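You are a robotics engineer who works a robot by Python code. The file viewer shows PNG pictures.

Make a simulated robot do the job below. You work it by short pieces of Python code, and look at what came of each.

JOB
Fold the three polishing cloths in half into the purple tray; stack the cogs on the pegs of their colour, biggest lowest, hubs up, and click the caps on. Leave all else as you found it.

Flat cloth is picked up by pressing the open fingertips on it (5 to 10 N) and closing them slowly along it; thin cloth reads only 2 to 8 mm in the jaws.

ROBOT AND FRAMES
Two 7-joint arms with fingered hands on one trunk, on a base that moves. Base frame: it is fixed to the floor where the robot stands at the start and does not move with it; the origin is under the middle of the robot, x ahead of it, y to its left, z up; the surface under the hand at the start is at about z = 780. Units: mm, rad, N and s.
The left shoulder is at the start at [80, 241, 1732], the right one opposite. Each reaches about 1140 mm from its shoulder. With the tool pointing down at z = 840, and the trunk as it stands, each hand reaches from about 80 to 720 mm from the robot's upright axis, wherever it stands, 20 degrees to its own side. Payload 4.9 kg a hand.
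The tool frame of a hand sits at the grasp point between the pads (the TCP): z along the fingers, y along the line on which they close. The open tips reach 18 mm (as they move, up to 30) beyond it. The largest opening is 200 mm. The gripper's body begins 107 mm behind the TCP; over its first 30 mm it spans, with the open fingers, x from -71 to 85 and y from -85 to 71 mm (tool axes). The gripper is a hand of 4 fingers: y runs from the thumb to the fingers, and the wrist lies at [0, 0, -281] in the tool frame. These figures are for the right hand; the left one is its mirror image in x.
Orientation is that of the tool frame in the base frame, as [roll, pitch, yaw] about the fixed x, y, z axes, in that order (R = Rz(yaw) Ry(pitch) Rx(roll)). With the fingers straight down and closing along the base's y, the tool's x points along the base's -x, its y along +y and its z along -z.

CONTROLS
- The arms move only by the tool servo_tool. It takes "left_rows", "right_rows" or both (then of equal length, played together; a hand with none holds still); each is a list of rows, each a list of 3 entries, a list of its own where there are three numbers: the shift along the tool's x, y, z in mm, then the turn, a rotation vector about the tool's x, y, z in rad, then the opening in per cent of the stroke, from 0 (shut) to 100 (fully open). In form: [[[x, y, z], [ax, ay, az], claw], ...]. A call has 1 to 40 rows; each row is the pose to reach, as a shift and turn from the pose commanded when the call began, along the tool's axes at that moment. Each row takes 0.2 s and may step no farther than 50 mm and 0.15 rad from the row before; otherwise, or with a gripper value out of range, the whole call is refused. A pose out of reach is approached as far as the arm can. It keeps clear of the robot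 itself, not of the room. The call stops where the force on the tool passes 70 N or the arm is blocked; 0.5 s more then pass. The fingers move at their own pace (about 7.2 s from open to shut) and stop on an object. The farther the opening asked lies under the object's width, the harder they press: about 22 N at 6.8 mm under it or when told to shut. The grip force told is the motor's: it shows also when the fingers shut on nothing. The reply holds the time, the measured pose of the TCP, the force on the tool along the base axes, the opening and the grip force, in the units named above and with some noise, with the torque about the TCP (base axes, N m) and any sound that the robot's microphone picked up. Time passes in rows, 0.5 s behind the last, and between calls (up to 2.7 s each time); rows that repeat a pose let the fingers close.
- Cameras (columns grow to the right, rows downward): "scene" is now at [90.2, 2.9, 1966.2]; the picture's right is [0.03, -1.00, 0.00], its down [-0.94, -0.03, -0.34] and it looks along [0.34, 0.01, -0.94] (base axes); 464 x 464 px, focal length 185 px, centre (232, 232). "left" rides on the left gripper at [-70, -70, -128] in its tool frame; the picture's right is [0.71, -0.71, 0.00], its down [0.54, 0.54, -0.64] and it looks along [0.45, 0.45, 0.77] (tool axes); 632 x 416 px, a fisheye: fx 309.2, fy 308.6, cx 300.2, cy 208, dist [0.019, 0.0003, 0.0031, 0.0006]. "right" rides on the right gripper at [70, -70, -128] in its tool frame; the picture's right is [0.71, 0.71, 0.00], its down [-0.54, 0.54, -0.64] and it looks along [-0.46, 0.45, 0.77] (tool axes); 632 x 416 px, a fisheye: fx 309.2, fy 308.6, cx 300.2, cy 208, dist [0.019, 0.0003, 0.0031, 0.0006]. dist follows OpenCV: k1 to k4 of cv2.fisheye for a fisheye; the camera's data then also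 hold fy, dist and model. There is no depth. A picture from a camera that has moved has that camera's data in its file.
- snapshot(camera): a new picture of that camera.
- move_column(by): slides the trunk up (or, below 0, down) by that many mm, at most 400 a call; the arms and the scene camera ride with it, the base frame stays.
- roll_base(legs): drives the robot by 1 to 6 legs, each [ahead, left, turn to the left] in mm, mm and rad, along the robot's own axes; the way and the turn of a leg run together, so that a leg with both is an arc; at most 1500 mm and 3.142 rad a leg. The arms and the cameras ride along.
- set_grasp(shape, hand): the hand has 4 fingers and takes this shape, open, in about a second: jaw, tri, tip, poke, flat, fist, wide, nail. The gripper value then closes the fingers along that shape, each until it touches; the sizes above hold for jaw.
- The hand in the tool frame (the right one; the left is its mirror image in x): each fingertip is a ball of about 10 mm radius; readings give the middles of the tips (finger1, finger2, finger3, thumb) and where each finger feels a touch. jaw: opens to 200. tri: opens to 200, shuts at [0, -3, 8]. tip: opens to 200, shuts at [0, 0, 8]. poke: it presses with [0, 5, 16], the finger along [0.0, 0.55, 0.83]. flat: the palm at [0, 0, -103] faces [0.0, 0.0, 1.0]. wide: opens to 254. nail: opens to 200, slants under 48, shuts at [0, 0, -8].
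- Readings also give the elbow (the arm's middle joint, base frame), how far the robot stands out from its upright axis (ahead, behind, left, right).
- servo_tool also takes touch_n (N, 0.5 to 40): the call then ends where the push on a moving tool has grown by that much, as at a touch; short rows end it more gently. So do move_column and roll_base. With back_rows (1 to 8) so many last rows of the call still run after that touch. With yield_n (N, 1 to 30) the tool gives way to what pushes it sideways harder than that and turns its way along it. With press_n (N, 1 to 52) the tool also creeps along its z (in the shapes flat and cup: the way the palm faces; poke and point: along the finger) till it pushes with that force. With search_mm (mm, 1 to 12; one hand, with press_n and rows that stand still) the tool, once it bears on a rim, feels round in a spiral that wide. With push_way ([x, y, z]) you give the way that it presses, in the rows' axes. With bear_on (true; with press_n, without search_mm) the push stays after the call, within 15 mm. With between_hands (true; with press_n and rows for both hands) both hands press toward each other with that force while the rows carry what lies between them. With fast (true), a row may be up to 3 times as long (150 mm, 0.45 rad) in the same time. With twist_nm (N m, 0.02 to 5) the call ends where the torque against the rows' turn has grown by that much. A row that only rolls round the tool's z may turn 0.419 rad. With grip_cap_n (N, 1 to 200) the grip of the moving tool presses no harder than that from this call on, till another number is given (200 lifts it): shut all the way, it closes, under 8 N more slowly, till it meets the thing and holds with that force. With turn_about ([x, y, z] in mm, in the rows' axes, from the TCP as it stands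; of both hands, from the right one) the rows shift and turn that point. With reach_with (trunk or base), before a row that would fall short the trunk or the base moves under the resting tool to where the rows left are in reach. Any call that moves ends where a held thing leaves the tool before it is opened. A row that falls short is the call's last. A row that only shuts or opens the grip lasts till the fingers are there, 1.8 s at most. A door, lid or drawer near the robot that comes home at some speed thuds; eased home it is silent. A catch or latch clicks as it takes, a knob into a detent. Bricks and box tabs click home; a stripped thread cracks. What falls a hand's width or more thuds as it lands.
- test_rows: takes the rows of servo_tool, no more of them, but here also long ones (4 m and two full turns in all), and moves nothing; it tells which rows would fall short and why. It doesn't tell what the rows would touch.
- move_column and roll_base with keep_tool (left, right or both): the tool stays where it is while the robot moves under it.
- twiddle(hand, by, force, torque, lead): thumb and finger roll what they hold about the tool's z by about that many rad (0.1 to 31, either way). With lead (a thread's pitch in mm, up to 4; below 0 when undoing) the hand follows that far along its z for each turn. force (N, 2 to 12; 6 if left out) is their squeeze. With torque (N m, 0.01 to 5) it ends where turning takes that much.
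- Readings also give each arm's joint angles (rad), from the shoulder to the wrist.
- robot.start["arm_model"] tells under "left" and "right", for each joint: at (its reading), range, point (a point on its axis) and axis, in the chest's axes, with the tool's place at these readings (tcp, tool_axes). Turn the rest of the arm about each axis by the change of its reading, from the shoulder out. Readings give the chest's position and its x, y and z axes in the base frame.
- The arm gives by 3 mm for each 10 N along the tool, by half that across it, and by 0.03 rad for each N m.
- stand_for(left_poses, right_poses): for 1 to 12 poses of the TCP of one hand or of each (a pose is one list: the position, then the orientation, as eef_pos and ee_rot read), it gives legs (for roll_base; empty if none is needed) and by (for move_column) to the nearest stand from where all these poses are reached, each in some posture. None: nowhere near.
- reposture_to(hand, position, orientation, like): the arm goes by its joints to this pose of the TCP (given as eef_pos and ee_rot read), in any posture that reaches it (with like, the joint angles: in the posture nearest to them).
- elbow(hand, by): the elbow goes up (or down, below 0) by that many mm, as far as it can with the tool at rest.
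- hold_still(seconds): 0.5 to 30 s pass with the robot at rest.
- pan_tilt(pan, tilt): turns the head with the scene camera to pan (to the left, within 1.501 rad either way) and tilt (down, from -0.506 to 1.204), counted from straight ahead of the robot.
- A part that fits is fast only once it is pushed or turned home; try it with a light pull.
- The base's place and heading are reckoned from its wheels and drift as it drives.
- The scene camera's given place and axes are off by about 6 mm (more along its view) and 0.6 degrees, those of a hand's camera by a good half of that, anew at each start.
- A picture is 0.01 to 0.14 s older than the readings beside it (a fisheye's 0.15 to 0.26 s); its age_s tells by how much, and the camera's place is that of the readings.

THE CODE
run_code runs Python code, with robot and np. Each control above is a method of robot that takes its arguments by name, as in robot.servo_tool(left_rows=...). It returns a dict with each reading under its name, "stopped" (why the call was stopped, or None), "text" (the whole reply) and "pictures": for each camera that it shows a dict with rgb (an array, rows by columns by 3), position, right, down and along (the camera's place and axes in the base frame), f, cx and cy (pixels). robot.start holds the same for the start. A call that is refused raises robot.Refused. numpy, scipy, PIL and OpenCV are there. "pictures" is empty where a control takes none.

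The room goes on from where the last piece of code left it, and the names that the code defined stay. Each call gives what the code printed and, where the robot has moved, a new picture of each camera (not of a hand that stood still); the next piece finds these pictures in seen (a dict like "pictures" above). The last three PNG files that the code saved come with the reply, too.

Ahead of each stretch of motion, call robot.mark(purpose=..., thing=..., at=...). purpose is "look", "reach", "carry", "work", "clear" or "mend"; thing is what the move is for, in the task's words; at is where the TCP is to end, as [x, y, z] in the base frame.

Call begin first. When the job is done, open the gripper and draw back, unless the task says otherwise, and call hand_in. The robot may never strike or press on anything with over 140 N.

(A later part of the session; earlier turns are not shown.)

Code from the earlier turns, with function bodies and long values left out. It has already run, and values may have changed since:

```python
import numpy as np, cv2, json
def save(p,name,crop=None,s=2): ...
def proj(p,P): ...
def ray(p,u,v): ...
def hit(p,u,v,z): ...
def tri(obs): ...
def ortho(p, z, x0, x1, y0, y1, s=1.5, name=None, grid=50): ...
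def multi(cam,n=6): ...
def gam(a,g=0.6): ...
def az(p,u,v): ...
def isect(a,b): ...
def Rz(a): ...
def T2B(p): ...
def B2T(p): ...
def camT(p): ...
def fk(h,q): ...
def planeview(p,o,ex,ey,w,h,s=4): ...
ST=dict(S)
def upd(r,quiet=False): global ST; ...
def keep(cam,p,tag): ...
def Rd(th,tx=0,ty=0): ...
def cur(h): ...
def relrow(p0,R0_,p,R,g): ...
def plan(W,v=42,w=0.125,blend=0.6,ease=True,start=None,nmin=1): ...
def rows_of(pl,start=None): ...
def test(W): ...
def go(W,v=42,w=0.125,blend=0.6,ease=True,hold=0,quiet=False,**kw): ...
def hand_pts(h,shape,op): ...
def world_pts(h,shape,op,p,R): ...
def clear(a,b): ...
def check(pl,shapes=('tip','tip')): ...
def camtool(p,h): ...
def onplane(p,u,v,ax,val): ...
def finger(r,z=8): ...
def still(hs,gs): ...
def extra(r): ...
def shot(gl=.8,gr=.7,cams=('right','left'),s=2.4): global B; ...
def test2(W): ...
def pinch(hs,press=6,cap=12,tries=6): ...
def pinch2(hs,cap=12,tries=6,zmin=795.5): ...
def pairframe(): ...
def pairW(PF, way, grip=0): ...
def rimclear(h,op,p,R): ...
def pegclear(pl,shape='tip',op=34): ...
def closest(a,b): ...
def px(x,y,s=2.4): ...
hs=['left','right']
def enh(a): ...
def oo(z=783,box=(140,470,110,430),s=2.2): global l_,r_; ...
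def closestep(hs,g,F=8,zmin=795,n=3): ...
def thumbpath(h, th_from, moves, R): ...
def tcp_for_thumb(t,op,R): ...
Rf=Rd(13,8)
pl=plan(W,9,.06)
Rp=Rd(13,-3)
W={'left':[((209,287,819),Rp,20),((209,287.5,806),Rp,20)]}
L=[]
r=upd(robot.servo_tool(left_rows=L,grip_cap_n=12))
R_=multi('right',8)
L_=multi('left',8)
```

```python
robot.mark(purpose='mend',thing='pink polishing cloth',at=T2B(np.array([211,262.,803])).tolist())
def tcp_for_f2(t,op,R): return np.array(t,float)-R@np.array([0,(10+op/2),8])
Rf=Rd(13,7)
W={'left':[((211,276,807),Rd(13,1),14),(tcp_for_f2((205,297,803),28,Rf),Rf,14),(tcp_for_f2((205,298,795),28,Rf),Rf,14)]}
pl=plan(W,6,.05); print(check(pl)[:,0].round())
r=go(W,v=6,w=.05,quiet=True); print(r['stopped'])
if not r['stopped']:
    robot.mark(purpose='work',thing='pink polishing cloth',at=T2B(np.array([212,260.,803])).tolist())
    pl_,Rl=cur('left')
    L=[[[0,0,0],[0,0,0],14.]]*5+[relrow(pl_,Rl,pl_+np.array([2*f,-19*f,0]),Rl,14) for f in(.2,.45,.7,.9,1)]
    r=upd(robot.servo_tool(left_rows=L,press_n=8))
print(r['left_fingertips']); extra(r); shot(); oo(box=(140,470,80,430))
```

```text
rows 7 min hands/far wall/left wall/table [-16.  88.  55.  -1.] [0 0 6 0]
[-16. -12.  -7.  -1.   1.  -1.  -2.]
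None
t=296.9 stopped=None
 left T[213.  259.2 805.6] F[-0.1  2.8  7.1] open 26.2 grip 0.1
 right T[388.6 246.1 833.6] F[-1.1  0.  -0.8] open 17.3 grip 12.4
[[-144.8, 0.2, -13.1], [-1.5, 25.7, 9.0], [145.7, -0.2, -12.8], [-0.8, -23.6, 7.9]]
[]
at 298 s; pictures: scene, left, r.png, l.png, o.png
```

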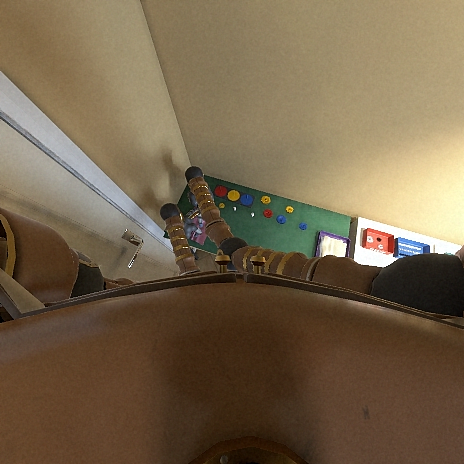

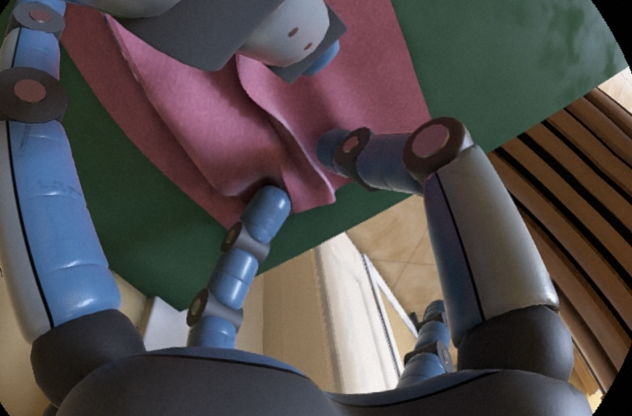

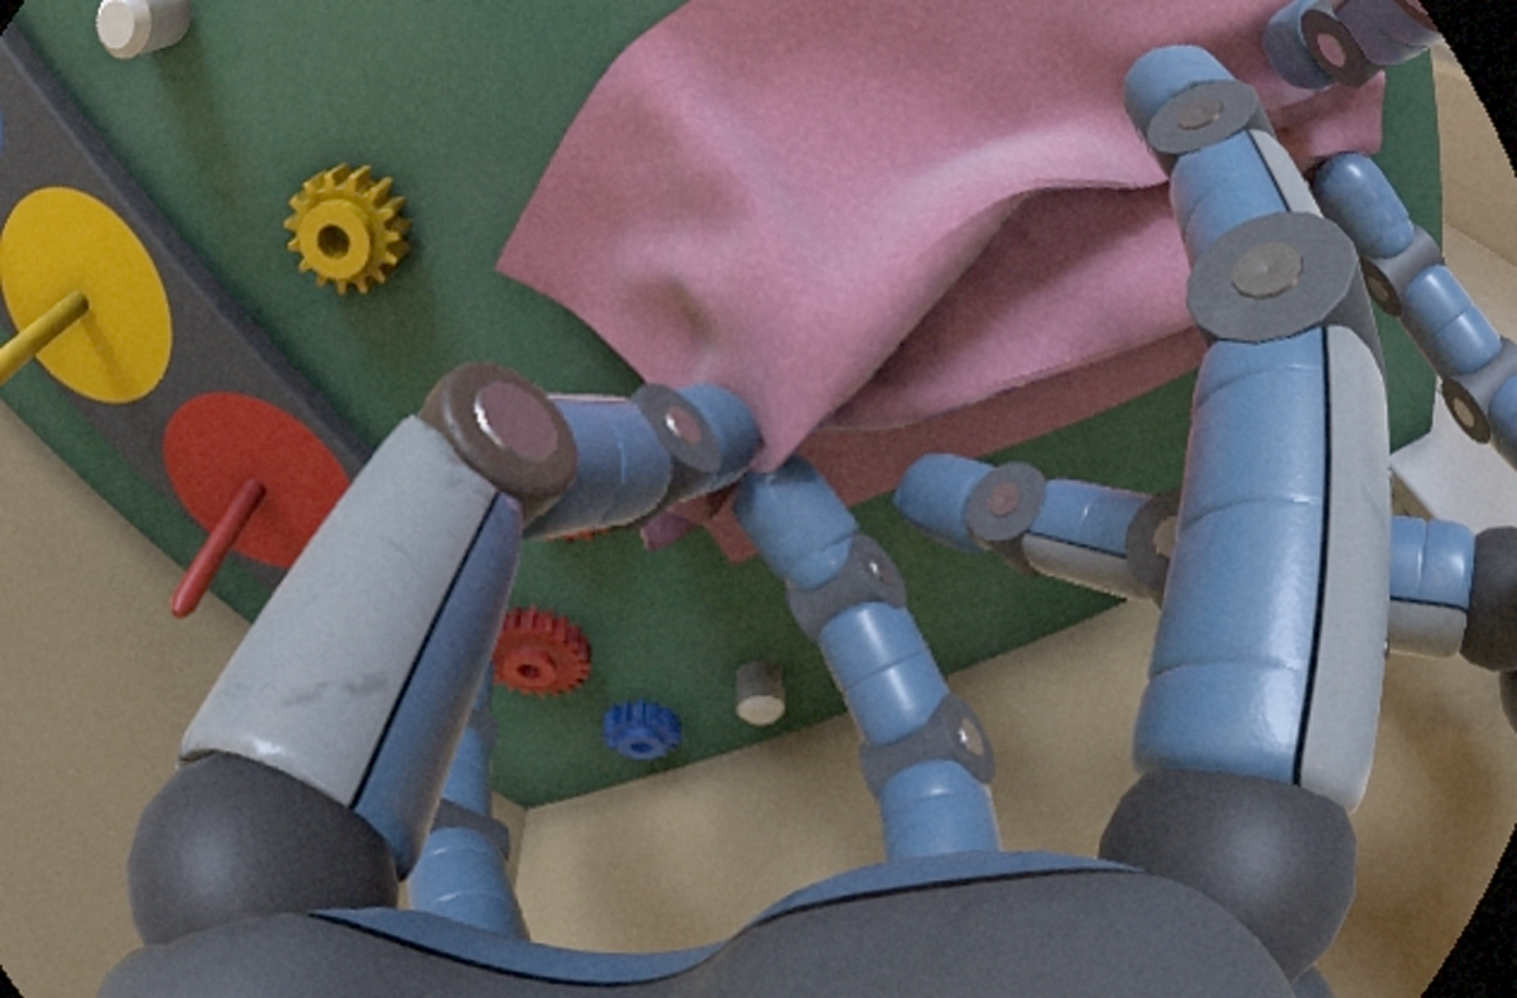

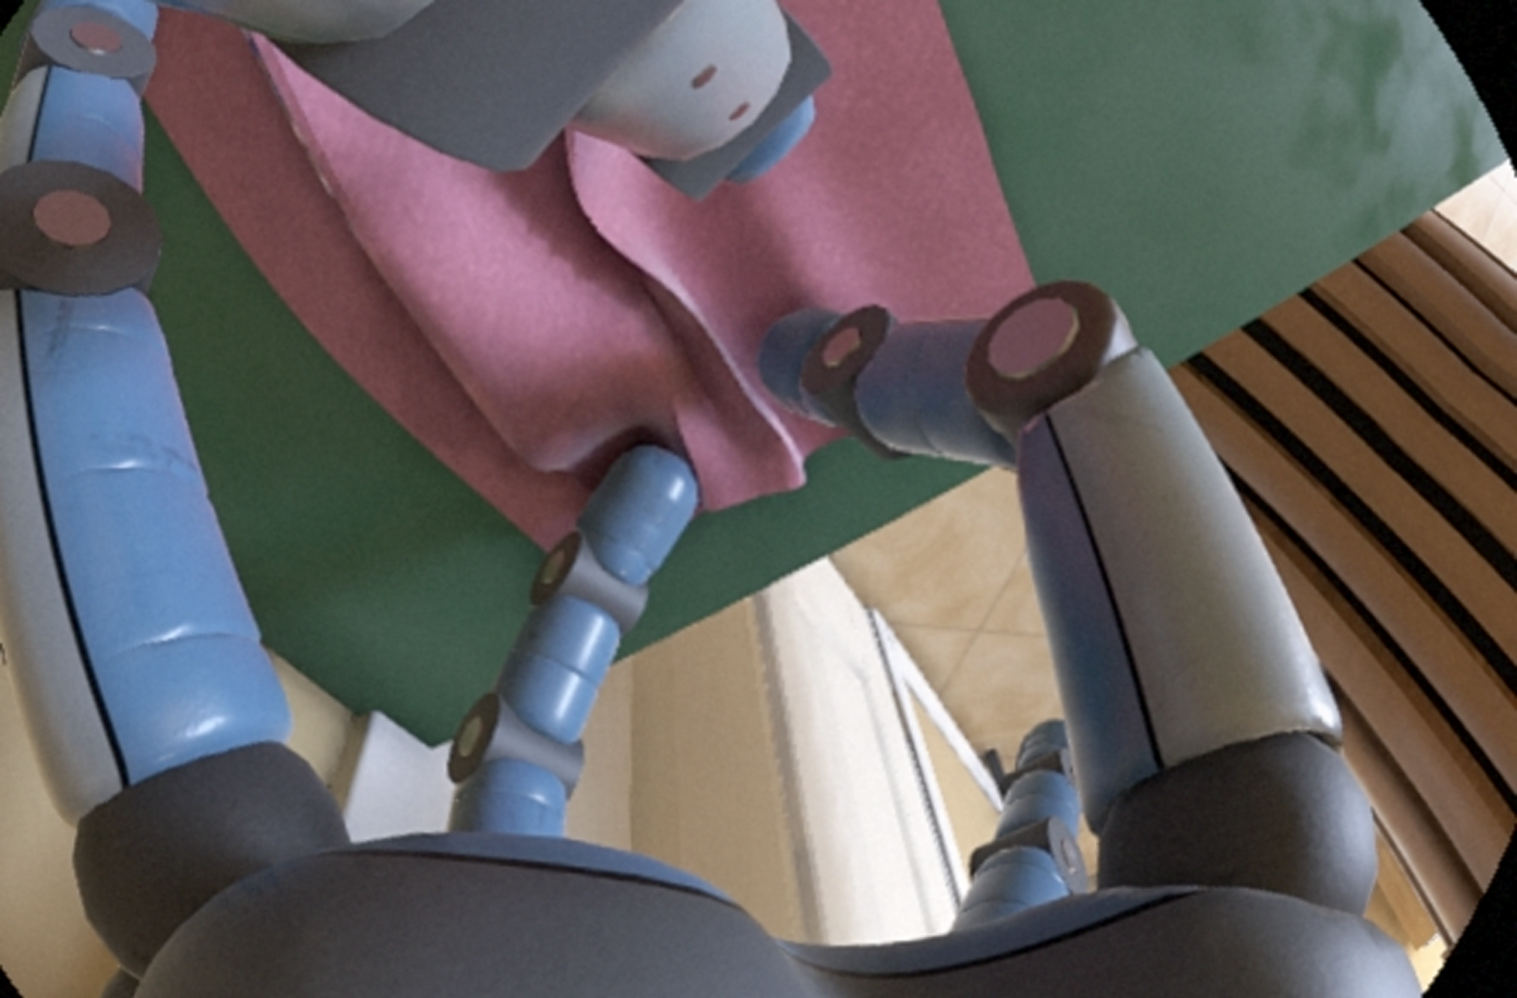

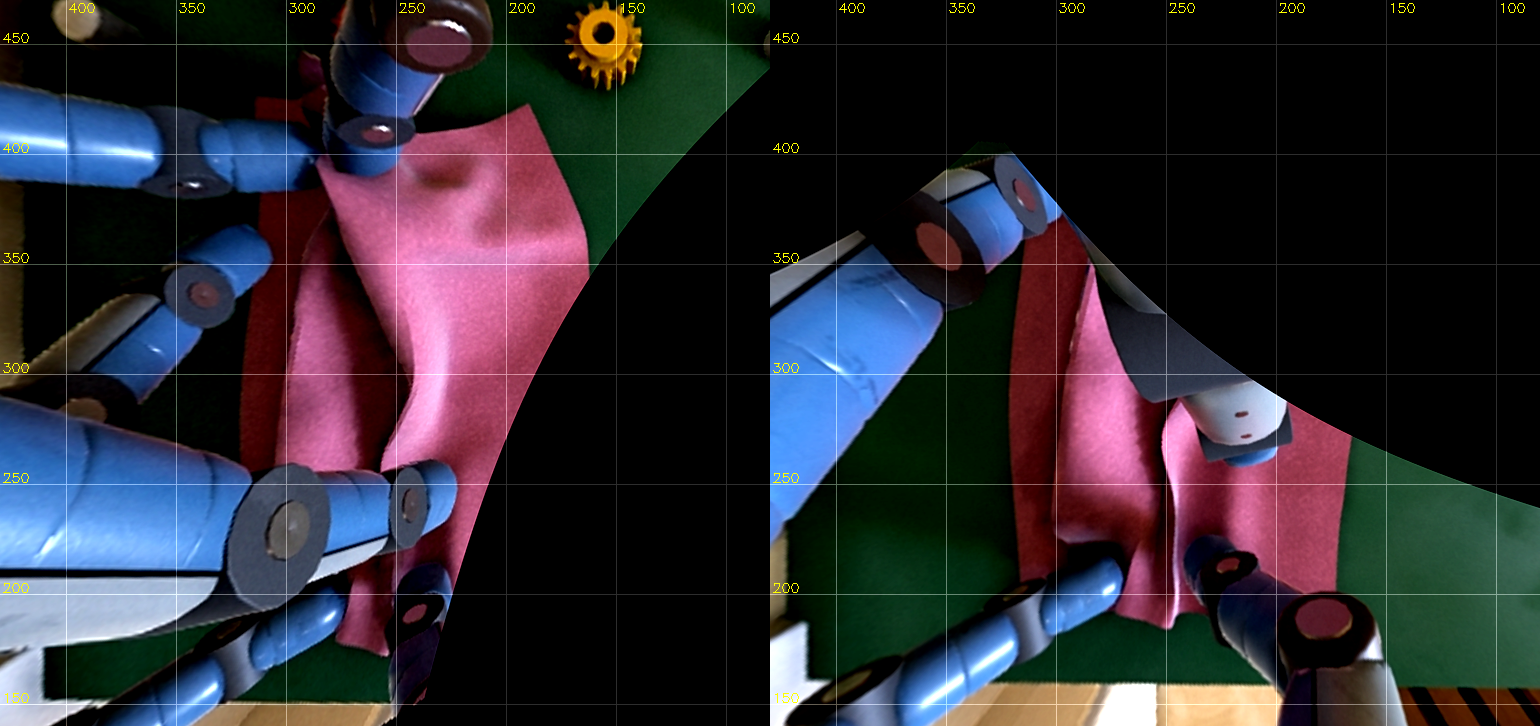

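```python
pl_,Rl=cur('left'); f2=pl_+Rl@[0,24.5,8.5]; th=pl_+Rl@[0,-23.6,8]; print(f2,th)
robot.mark(purpose='work',thing='pink polishing cloth',at=T2B(np.array([215,247.,799])).tolist())
L=[]; pl={'left':[]}
def addL(p,R,g): L.append(relrow(pl_,Rl,p,R,g)); pl['left'].append((p,R,g))
for tx in(4,1,-1):
    R=Rd(13,tx); addL(tcp_for_f2(f2+[0,0,-2.0],27,R),R,13.5)
t0=pl['left'][-1][0]+R@[0,-23.5,8]; print(t0)
for i in range(1,6):
    op=27*(1-i/5); R=Rd(13,-1); addL(tcp_for_thumb(t0+[0,1*i/5,-0.25*i],op,R),R,max(0,op/2-1))
L+=[L[-1]]*2
print(check(pl)[:,0].round(),pl['left'][-1][0])
r=upd(robot.servo_tool(left_rows=L,grip_cap_n=12))
print(r['left_fingertips']); extra(r); shot(); L_=multi('left',6); save(gam(L_['rgb'],.7),'z.png',(220,100,380,250),7)
```

```text
[207.84405184 282.03711694 794.4714844 ] [218.35870742 235.45224943 800.22927368]
[218.41514112 236.24869876 791.65122129]
rows 8 min hands/far wall/left wall/table [-9. 88. 74. -3.] [0 0 0 7]
[-9. -7. -6. -4. -2.  0.  2.  5.] [216.19738069 246.85487457 798.57452692]
t=300.0 stopped=None
 left T[215.3 244.6 796.7] F[-0.9  1.2  2.4] open 17.7 grip 11.8
 right T[388.7 246.1 833.8] F[-0.9 -0.7 -0.6] open 17.3 grip 11.5
[[-117.0, 0.1, 4.6], [0.9, 8.1, 2.3], [115.8, 0.5, 6.0], [0.4, -12.2, 4.2]]
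[]
at 300 s; pictures: scene, left, r.png, l.png, z.png
```

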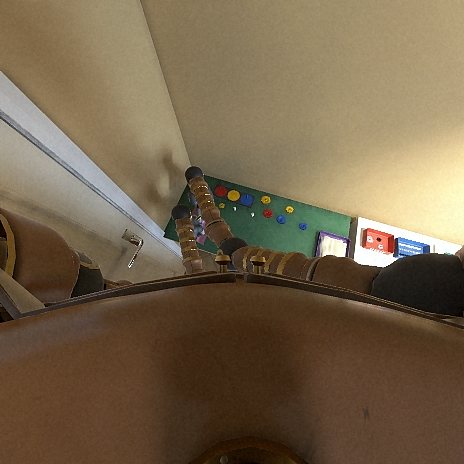

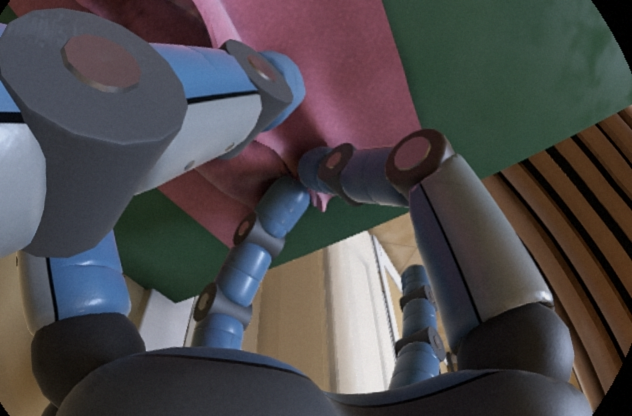

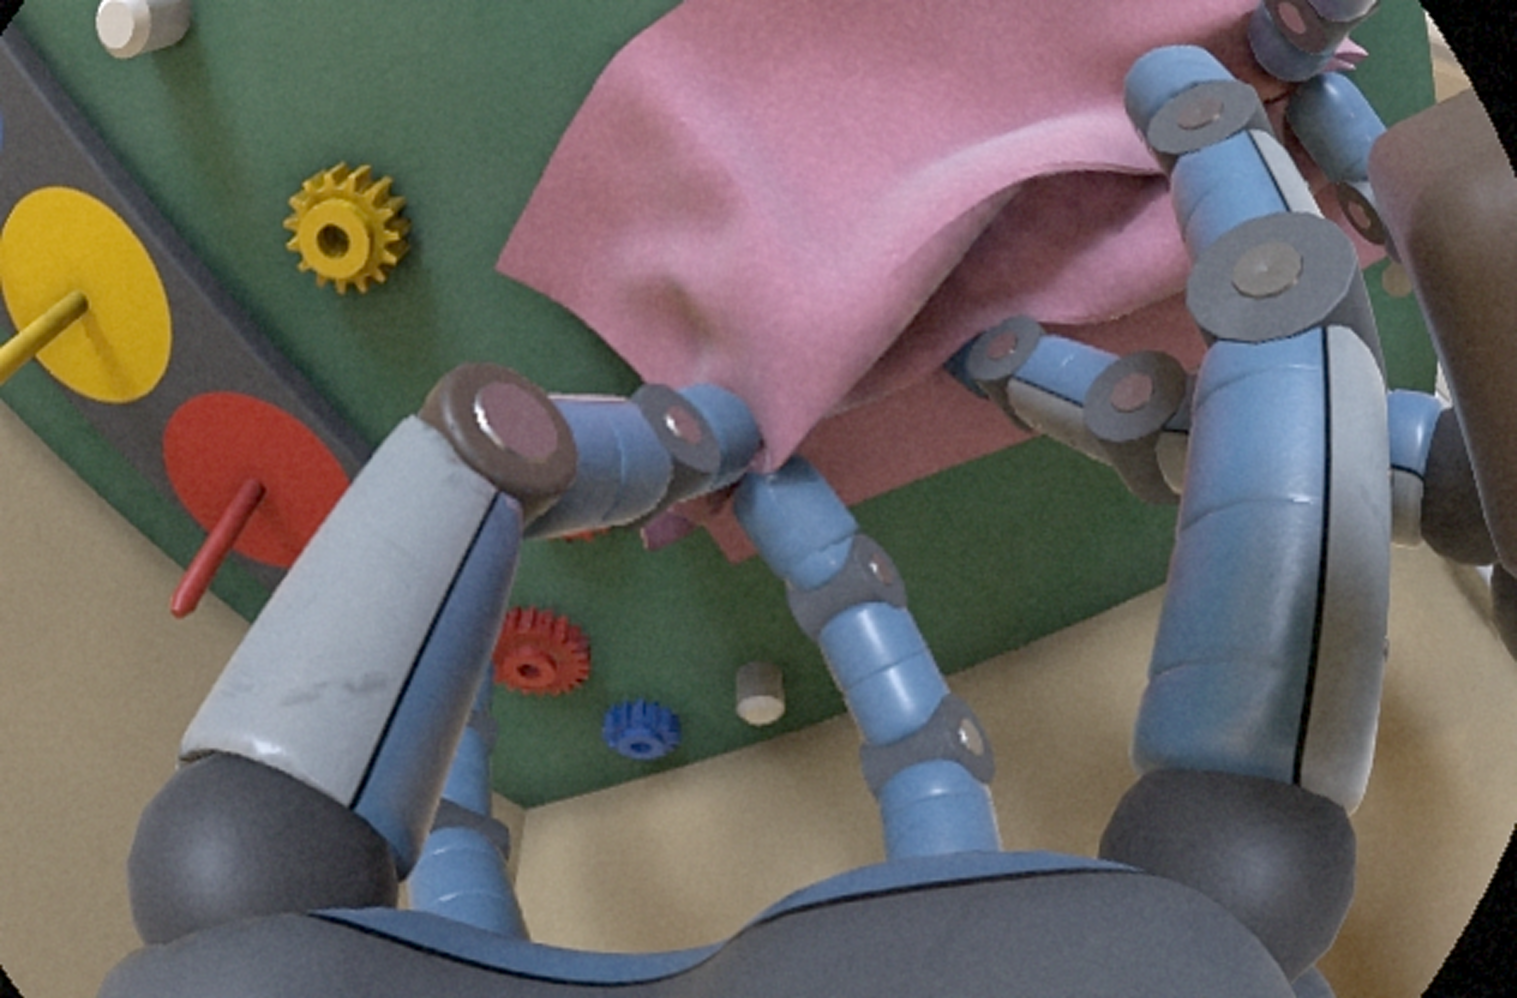

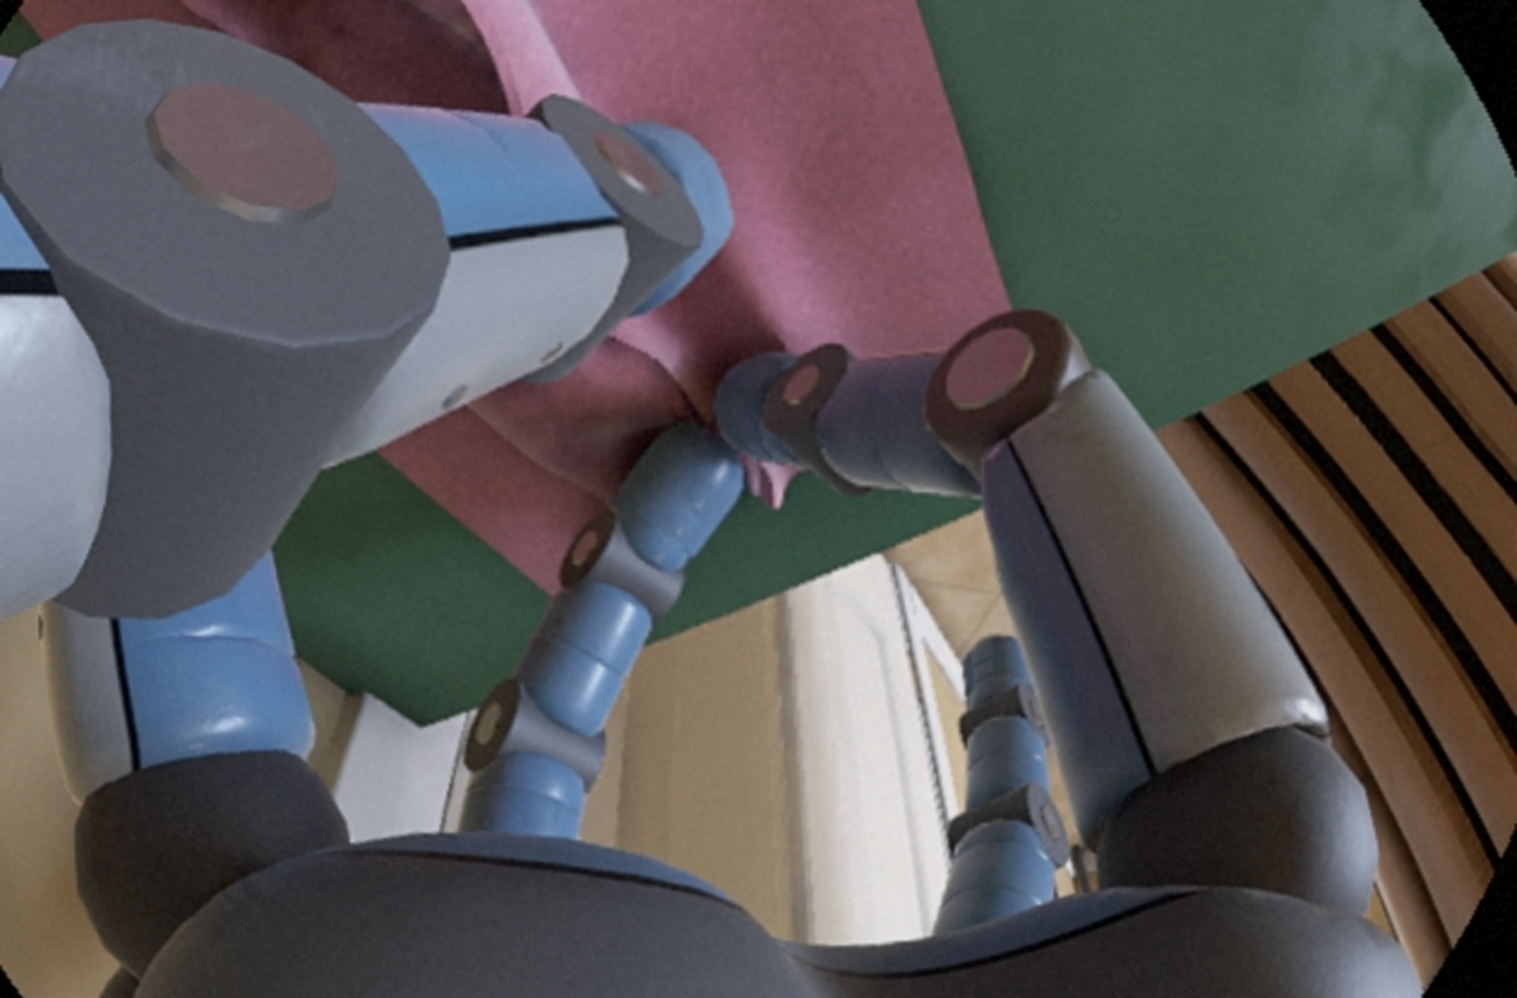

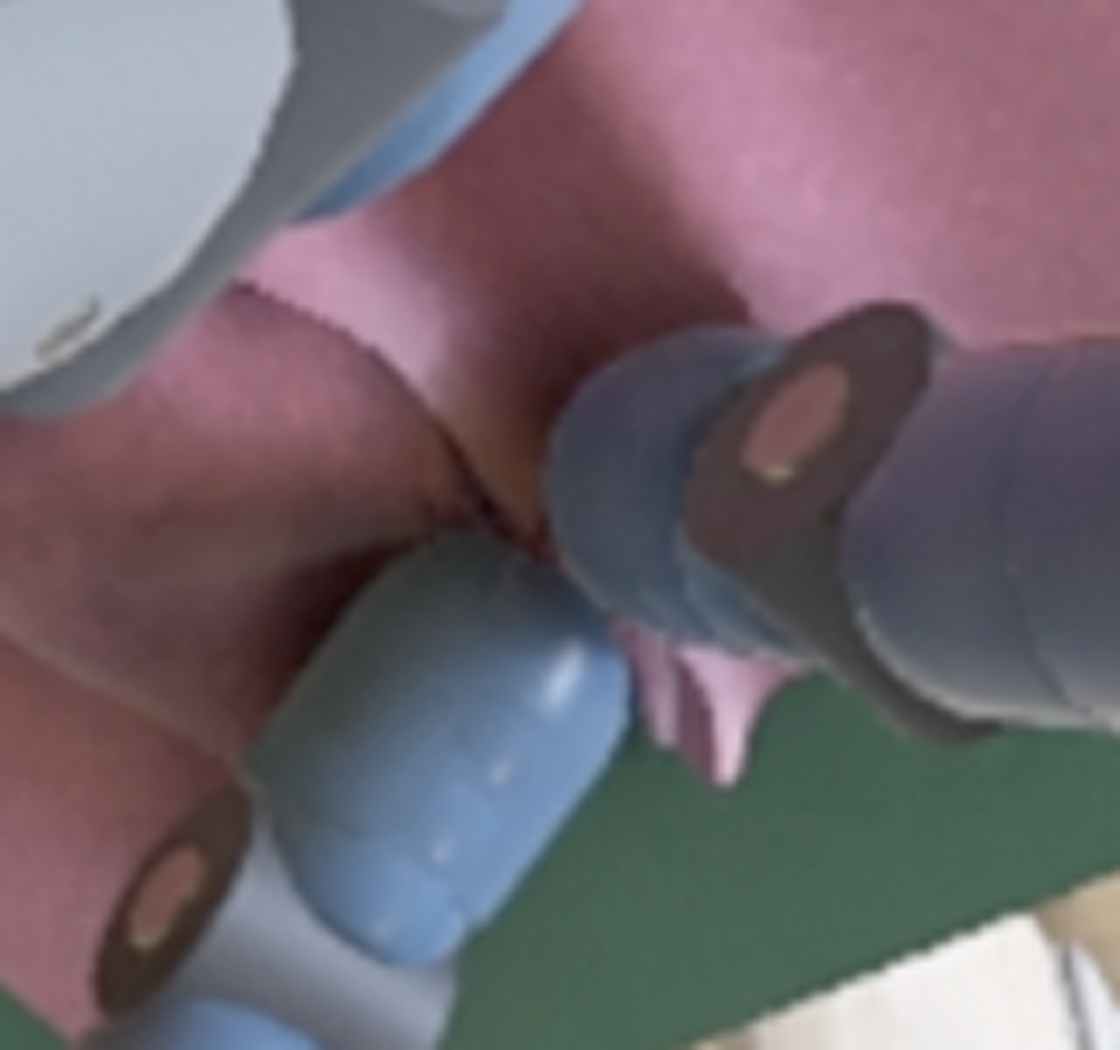

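```python
robot.mark(purpose='carry',thing='pink polishing cloth',at=T2B(np.array([389,240.,850])).tolist())
pl_,Rl=cur('left'); pr_,Rr=cur('right')
W={'left':[(pl_+[0,4,12],Rd(13),0),((212,256,850),Rd(13),0)],'right':[(pr_+[0,-2,3],Rd(13),0),((389,238,850),Rd(13),0)]}
pl=plan(W,9); print(check(pl)[:,0].round())
r=go(W,v=9)
print(r['left_fingertips'],r['right_fingertips']); extra(r); shot(); oo(box=(140,470,80,430))
```

```text
rows 8 min hands/far wall/left wall/table [ 2. 88. 86. -0.] [3 7 7 0]
[3. 2. 2. 2. 3. 6. 8. 9.]
t=301.9 stopped=None
 left T[212.1 255.8 848.7] F[0.1 1.  0.9] open 17.7 grip 11.6
 right T[389.4 238.3 849.6] F[-0.1  1.3 -2.3] open 17.3 grip 12.0
[[-116.7, -0.3, 6.1], [0.9, 8.1, 2.3], [116.1, 0.8, 7.6], [0.4, -12.2, 4.2]] [[116.5, -0.3, 6.3], [0.0, 14.7, 3.8], [-115.1, -0.2, 6.3], [-0.6, -5.6, 4.6]]
[]
at 309 s; pictures: scene, right, left, r.png, l.png, o.png
```

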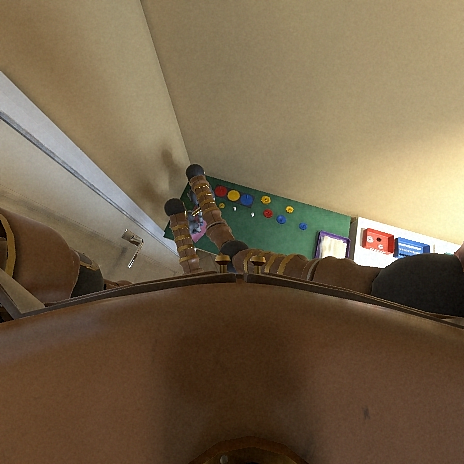

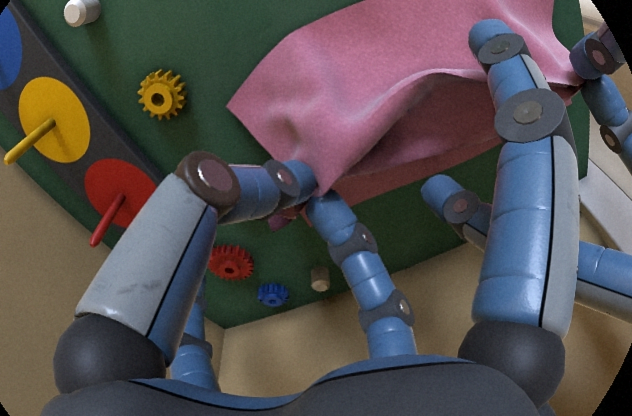

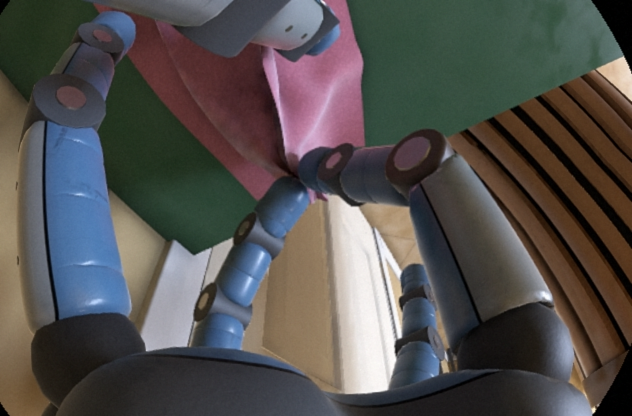

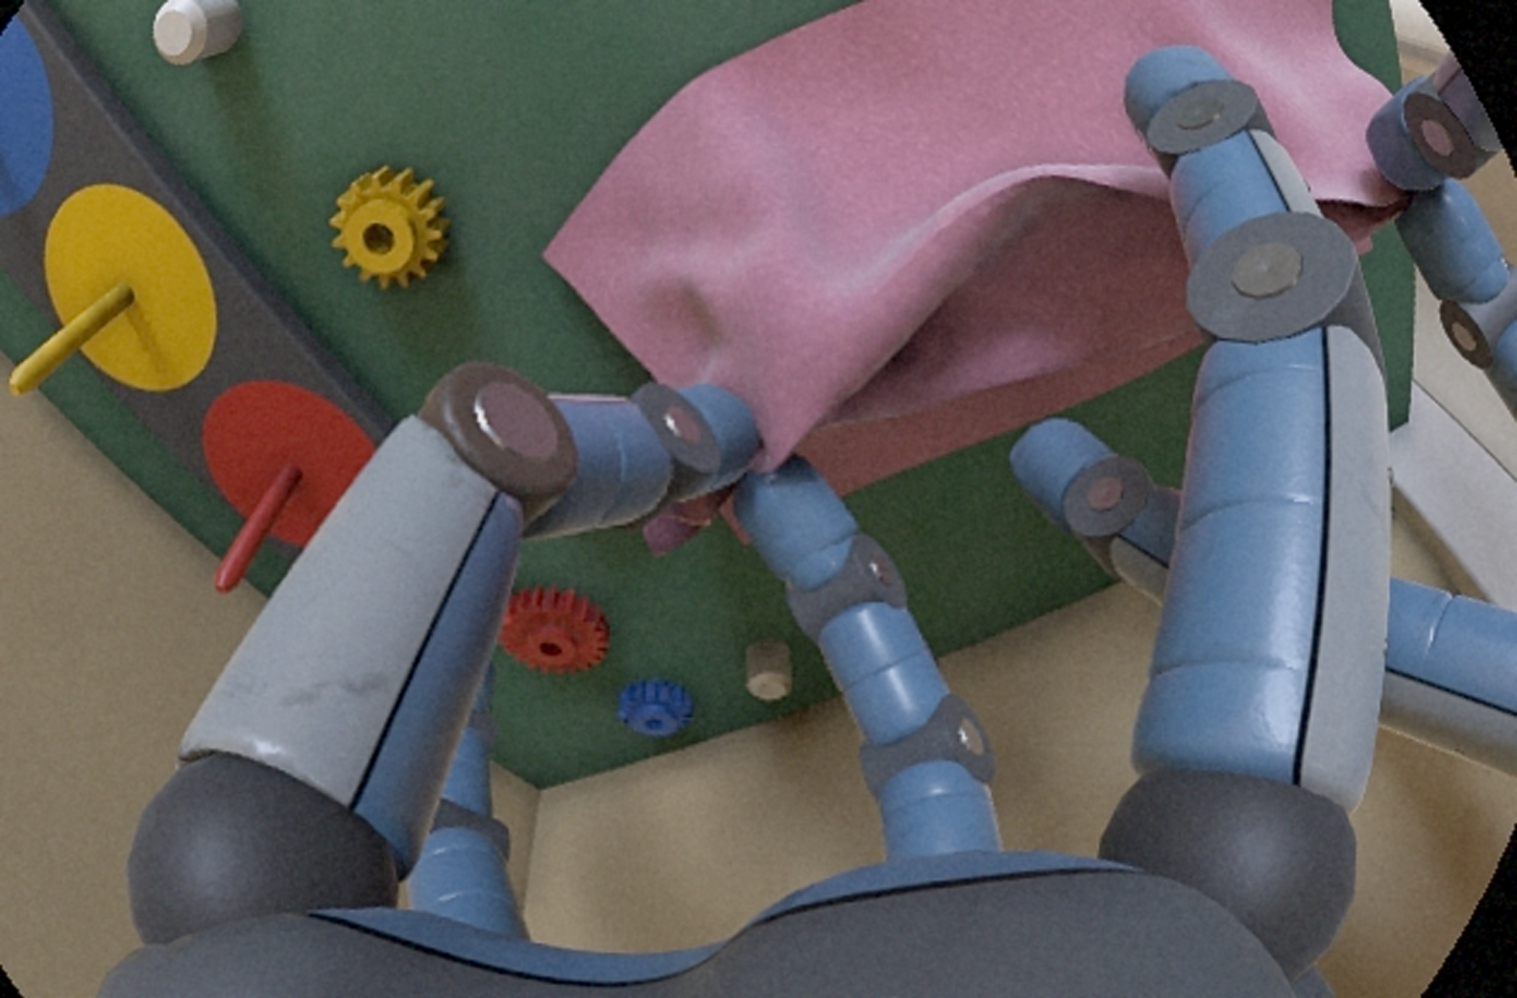

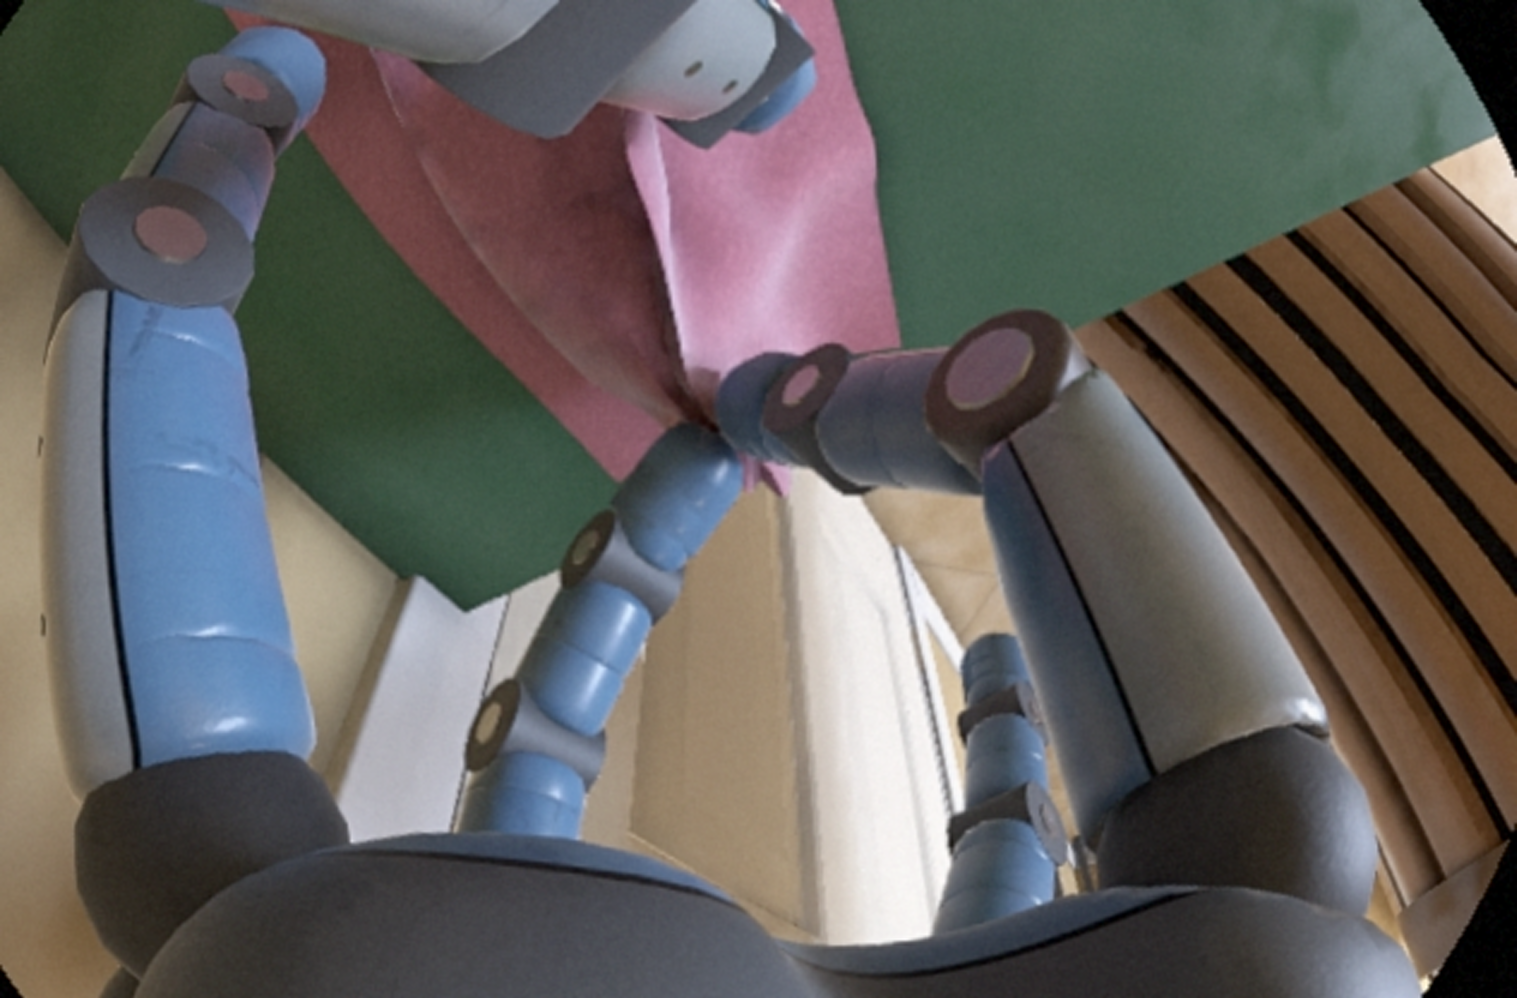

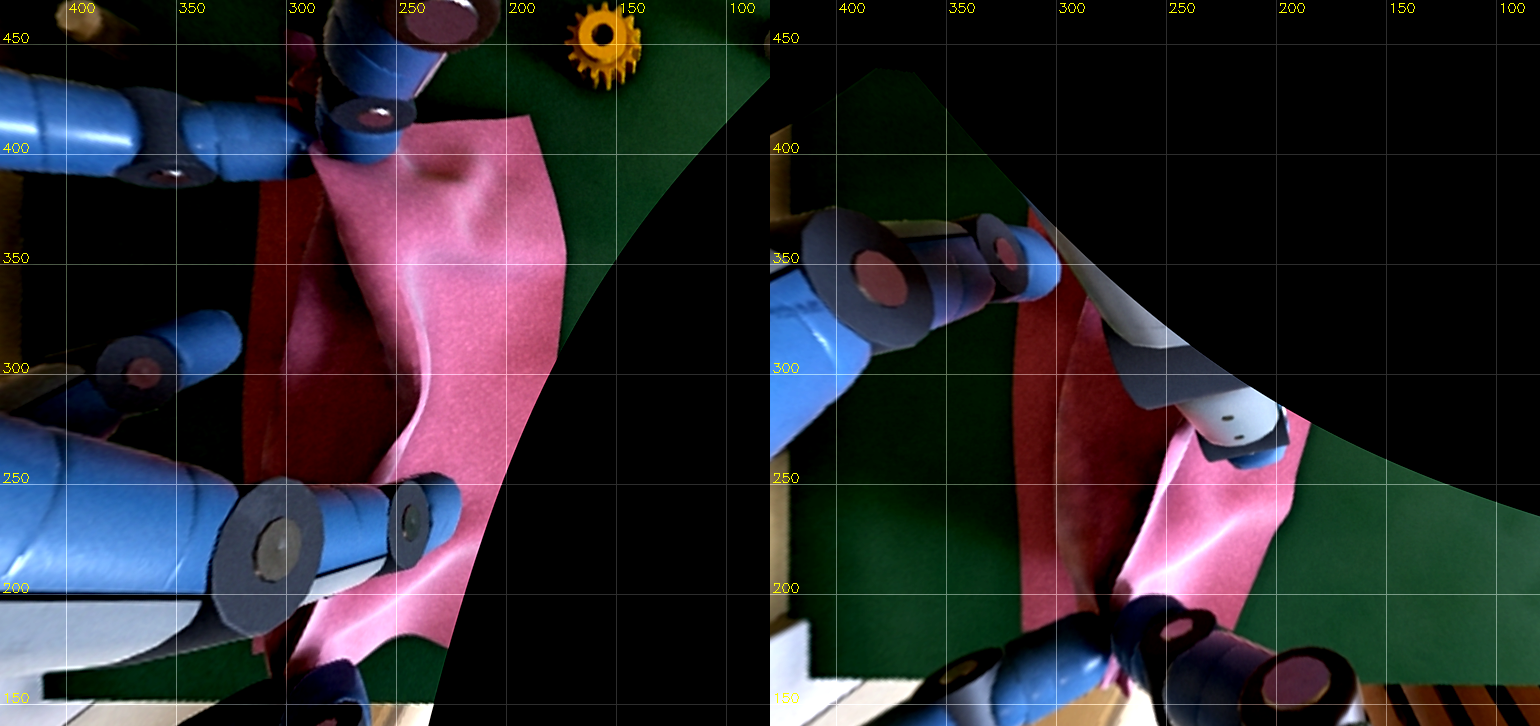

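```python
PF=pairframe(); print(PF['C'],PF['ang'],PF['D'],PF['y'])
PF['D']=192.
for h in hs: PF['R'][h]=Rd(13-PF['ang'])   # level hands, same heading relative to the pair
way1=[(299,246,880,PF['ang'],0,0),(296,232,918,172,0,0),(292,190,932,152,0,0),(290,135,935,125,0,0)]
W=pairW(PF,way1); pl=plan(W,26,.085,.6); check(pl); print(pegclear(pl))
t=robot.test_rows(**rows_of(pl)); print(t['text'])
print([ (h,W[h][-1][0].round()) for h in W])
```

```text
[300.46631676 248.27826105 849.14269427] 176.4090278810859 176.20025534145105 {'left': np.float64(-2.05), 'right': np.float64(4.55)}
rows 14 min hands/far wall/left wall/table [14. 82. 85. 61.] [0 1 0 0]
67.1077414689222
every row is in reach
left fingertips at the last pose, as now bent (base frame): [[274.0, 229.0, 930.0], [169.0, 280.0, 933.0], [59.0, 316.0, 928.0], [162.0, 261.0, 932.0]]
right fingertips at the last pose, as now bent (base frame): [[206.0, 189.0, 929.0], [319.0, 160.0, 931.0], [420.0, 103.0, 929.0], [311.0, 140.0, 931.0]]
[('left', array([236., 215., 935.])), ('right', array([342.,  53., 935.]))]
at 309 s; pictures: scene
```

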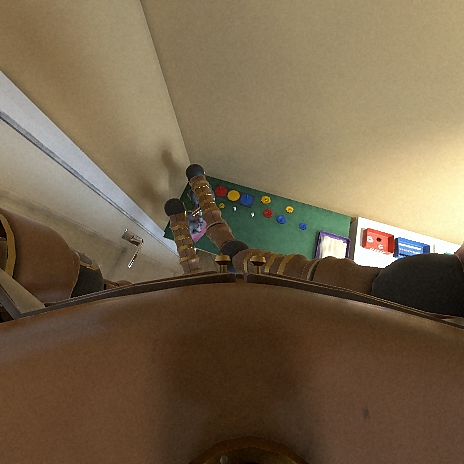

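```python
PF['D']=186.
robot.mark(purpose='carry',thing='pink polishing cloth',at=T2B(np.array([340,55.,935])).tolist())
W=pairW(PF,way1)
r=go(W,v=26,w=.085)
print(r['left_fingertips'],r['right_fingertips']); extra(r); shot()
S=robot.snapshot(camera='scene')['pictures']['scene']; save(S,'s.png',(150,160,370,300),6)
```

```text
t=312.0 stopped=None
 left T[237.9 212.3 935.5] F[0.6 0.2 1.4] open 17.7 grip 12.0
 right T[340.1  54.5 935.4] F[ 0.4  0.9 -0.6] open 17.3 grip 12.0
[[-116.7, -0.3, 6.1], [0.9, 8.1, 2.3], [116.1, 0.8, 7.6], [0.4, -12.2, 4.2]] [[116.5, -0.3, 6.3], [1.5, 14.7, 4.1], [-115.1, -0.2, 6.3], [-0.6, -5.6, 4.6]]
[]
at 317 s; pictures: scene, right, left, r.png, l.png, s.png
```

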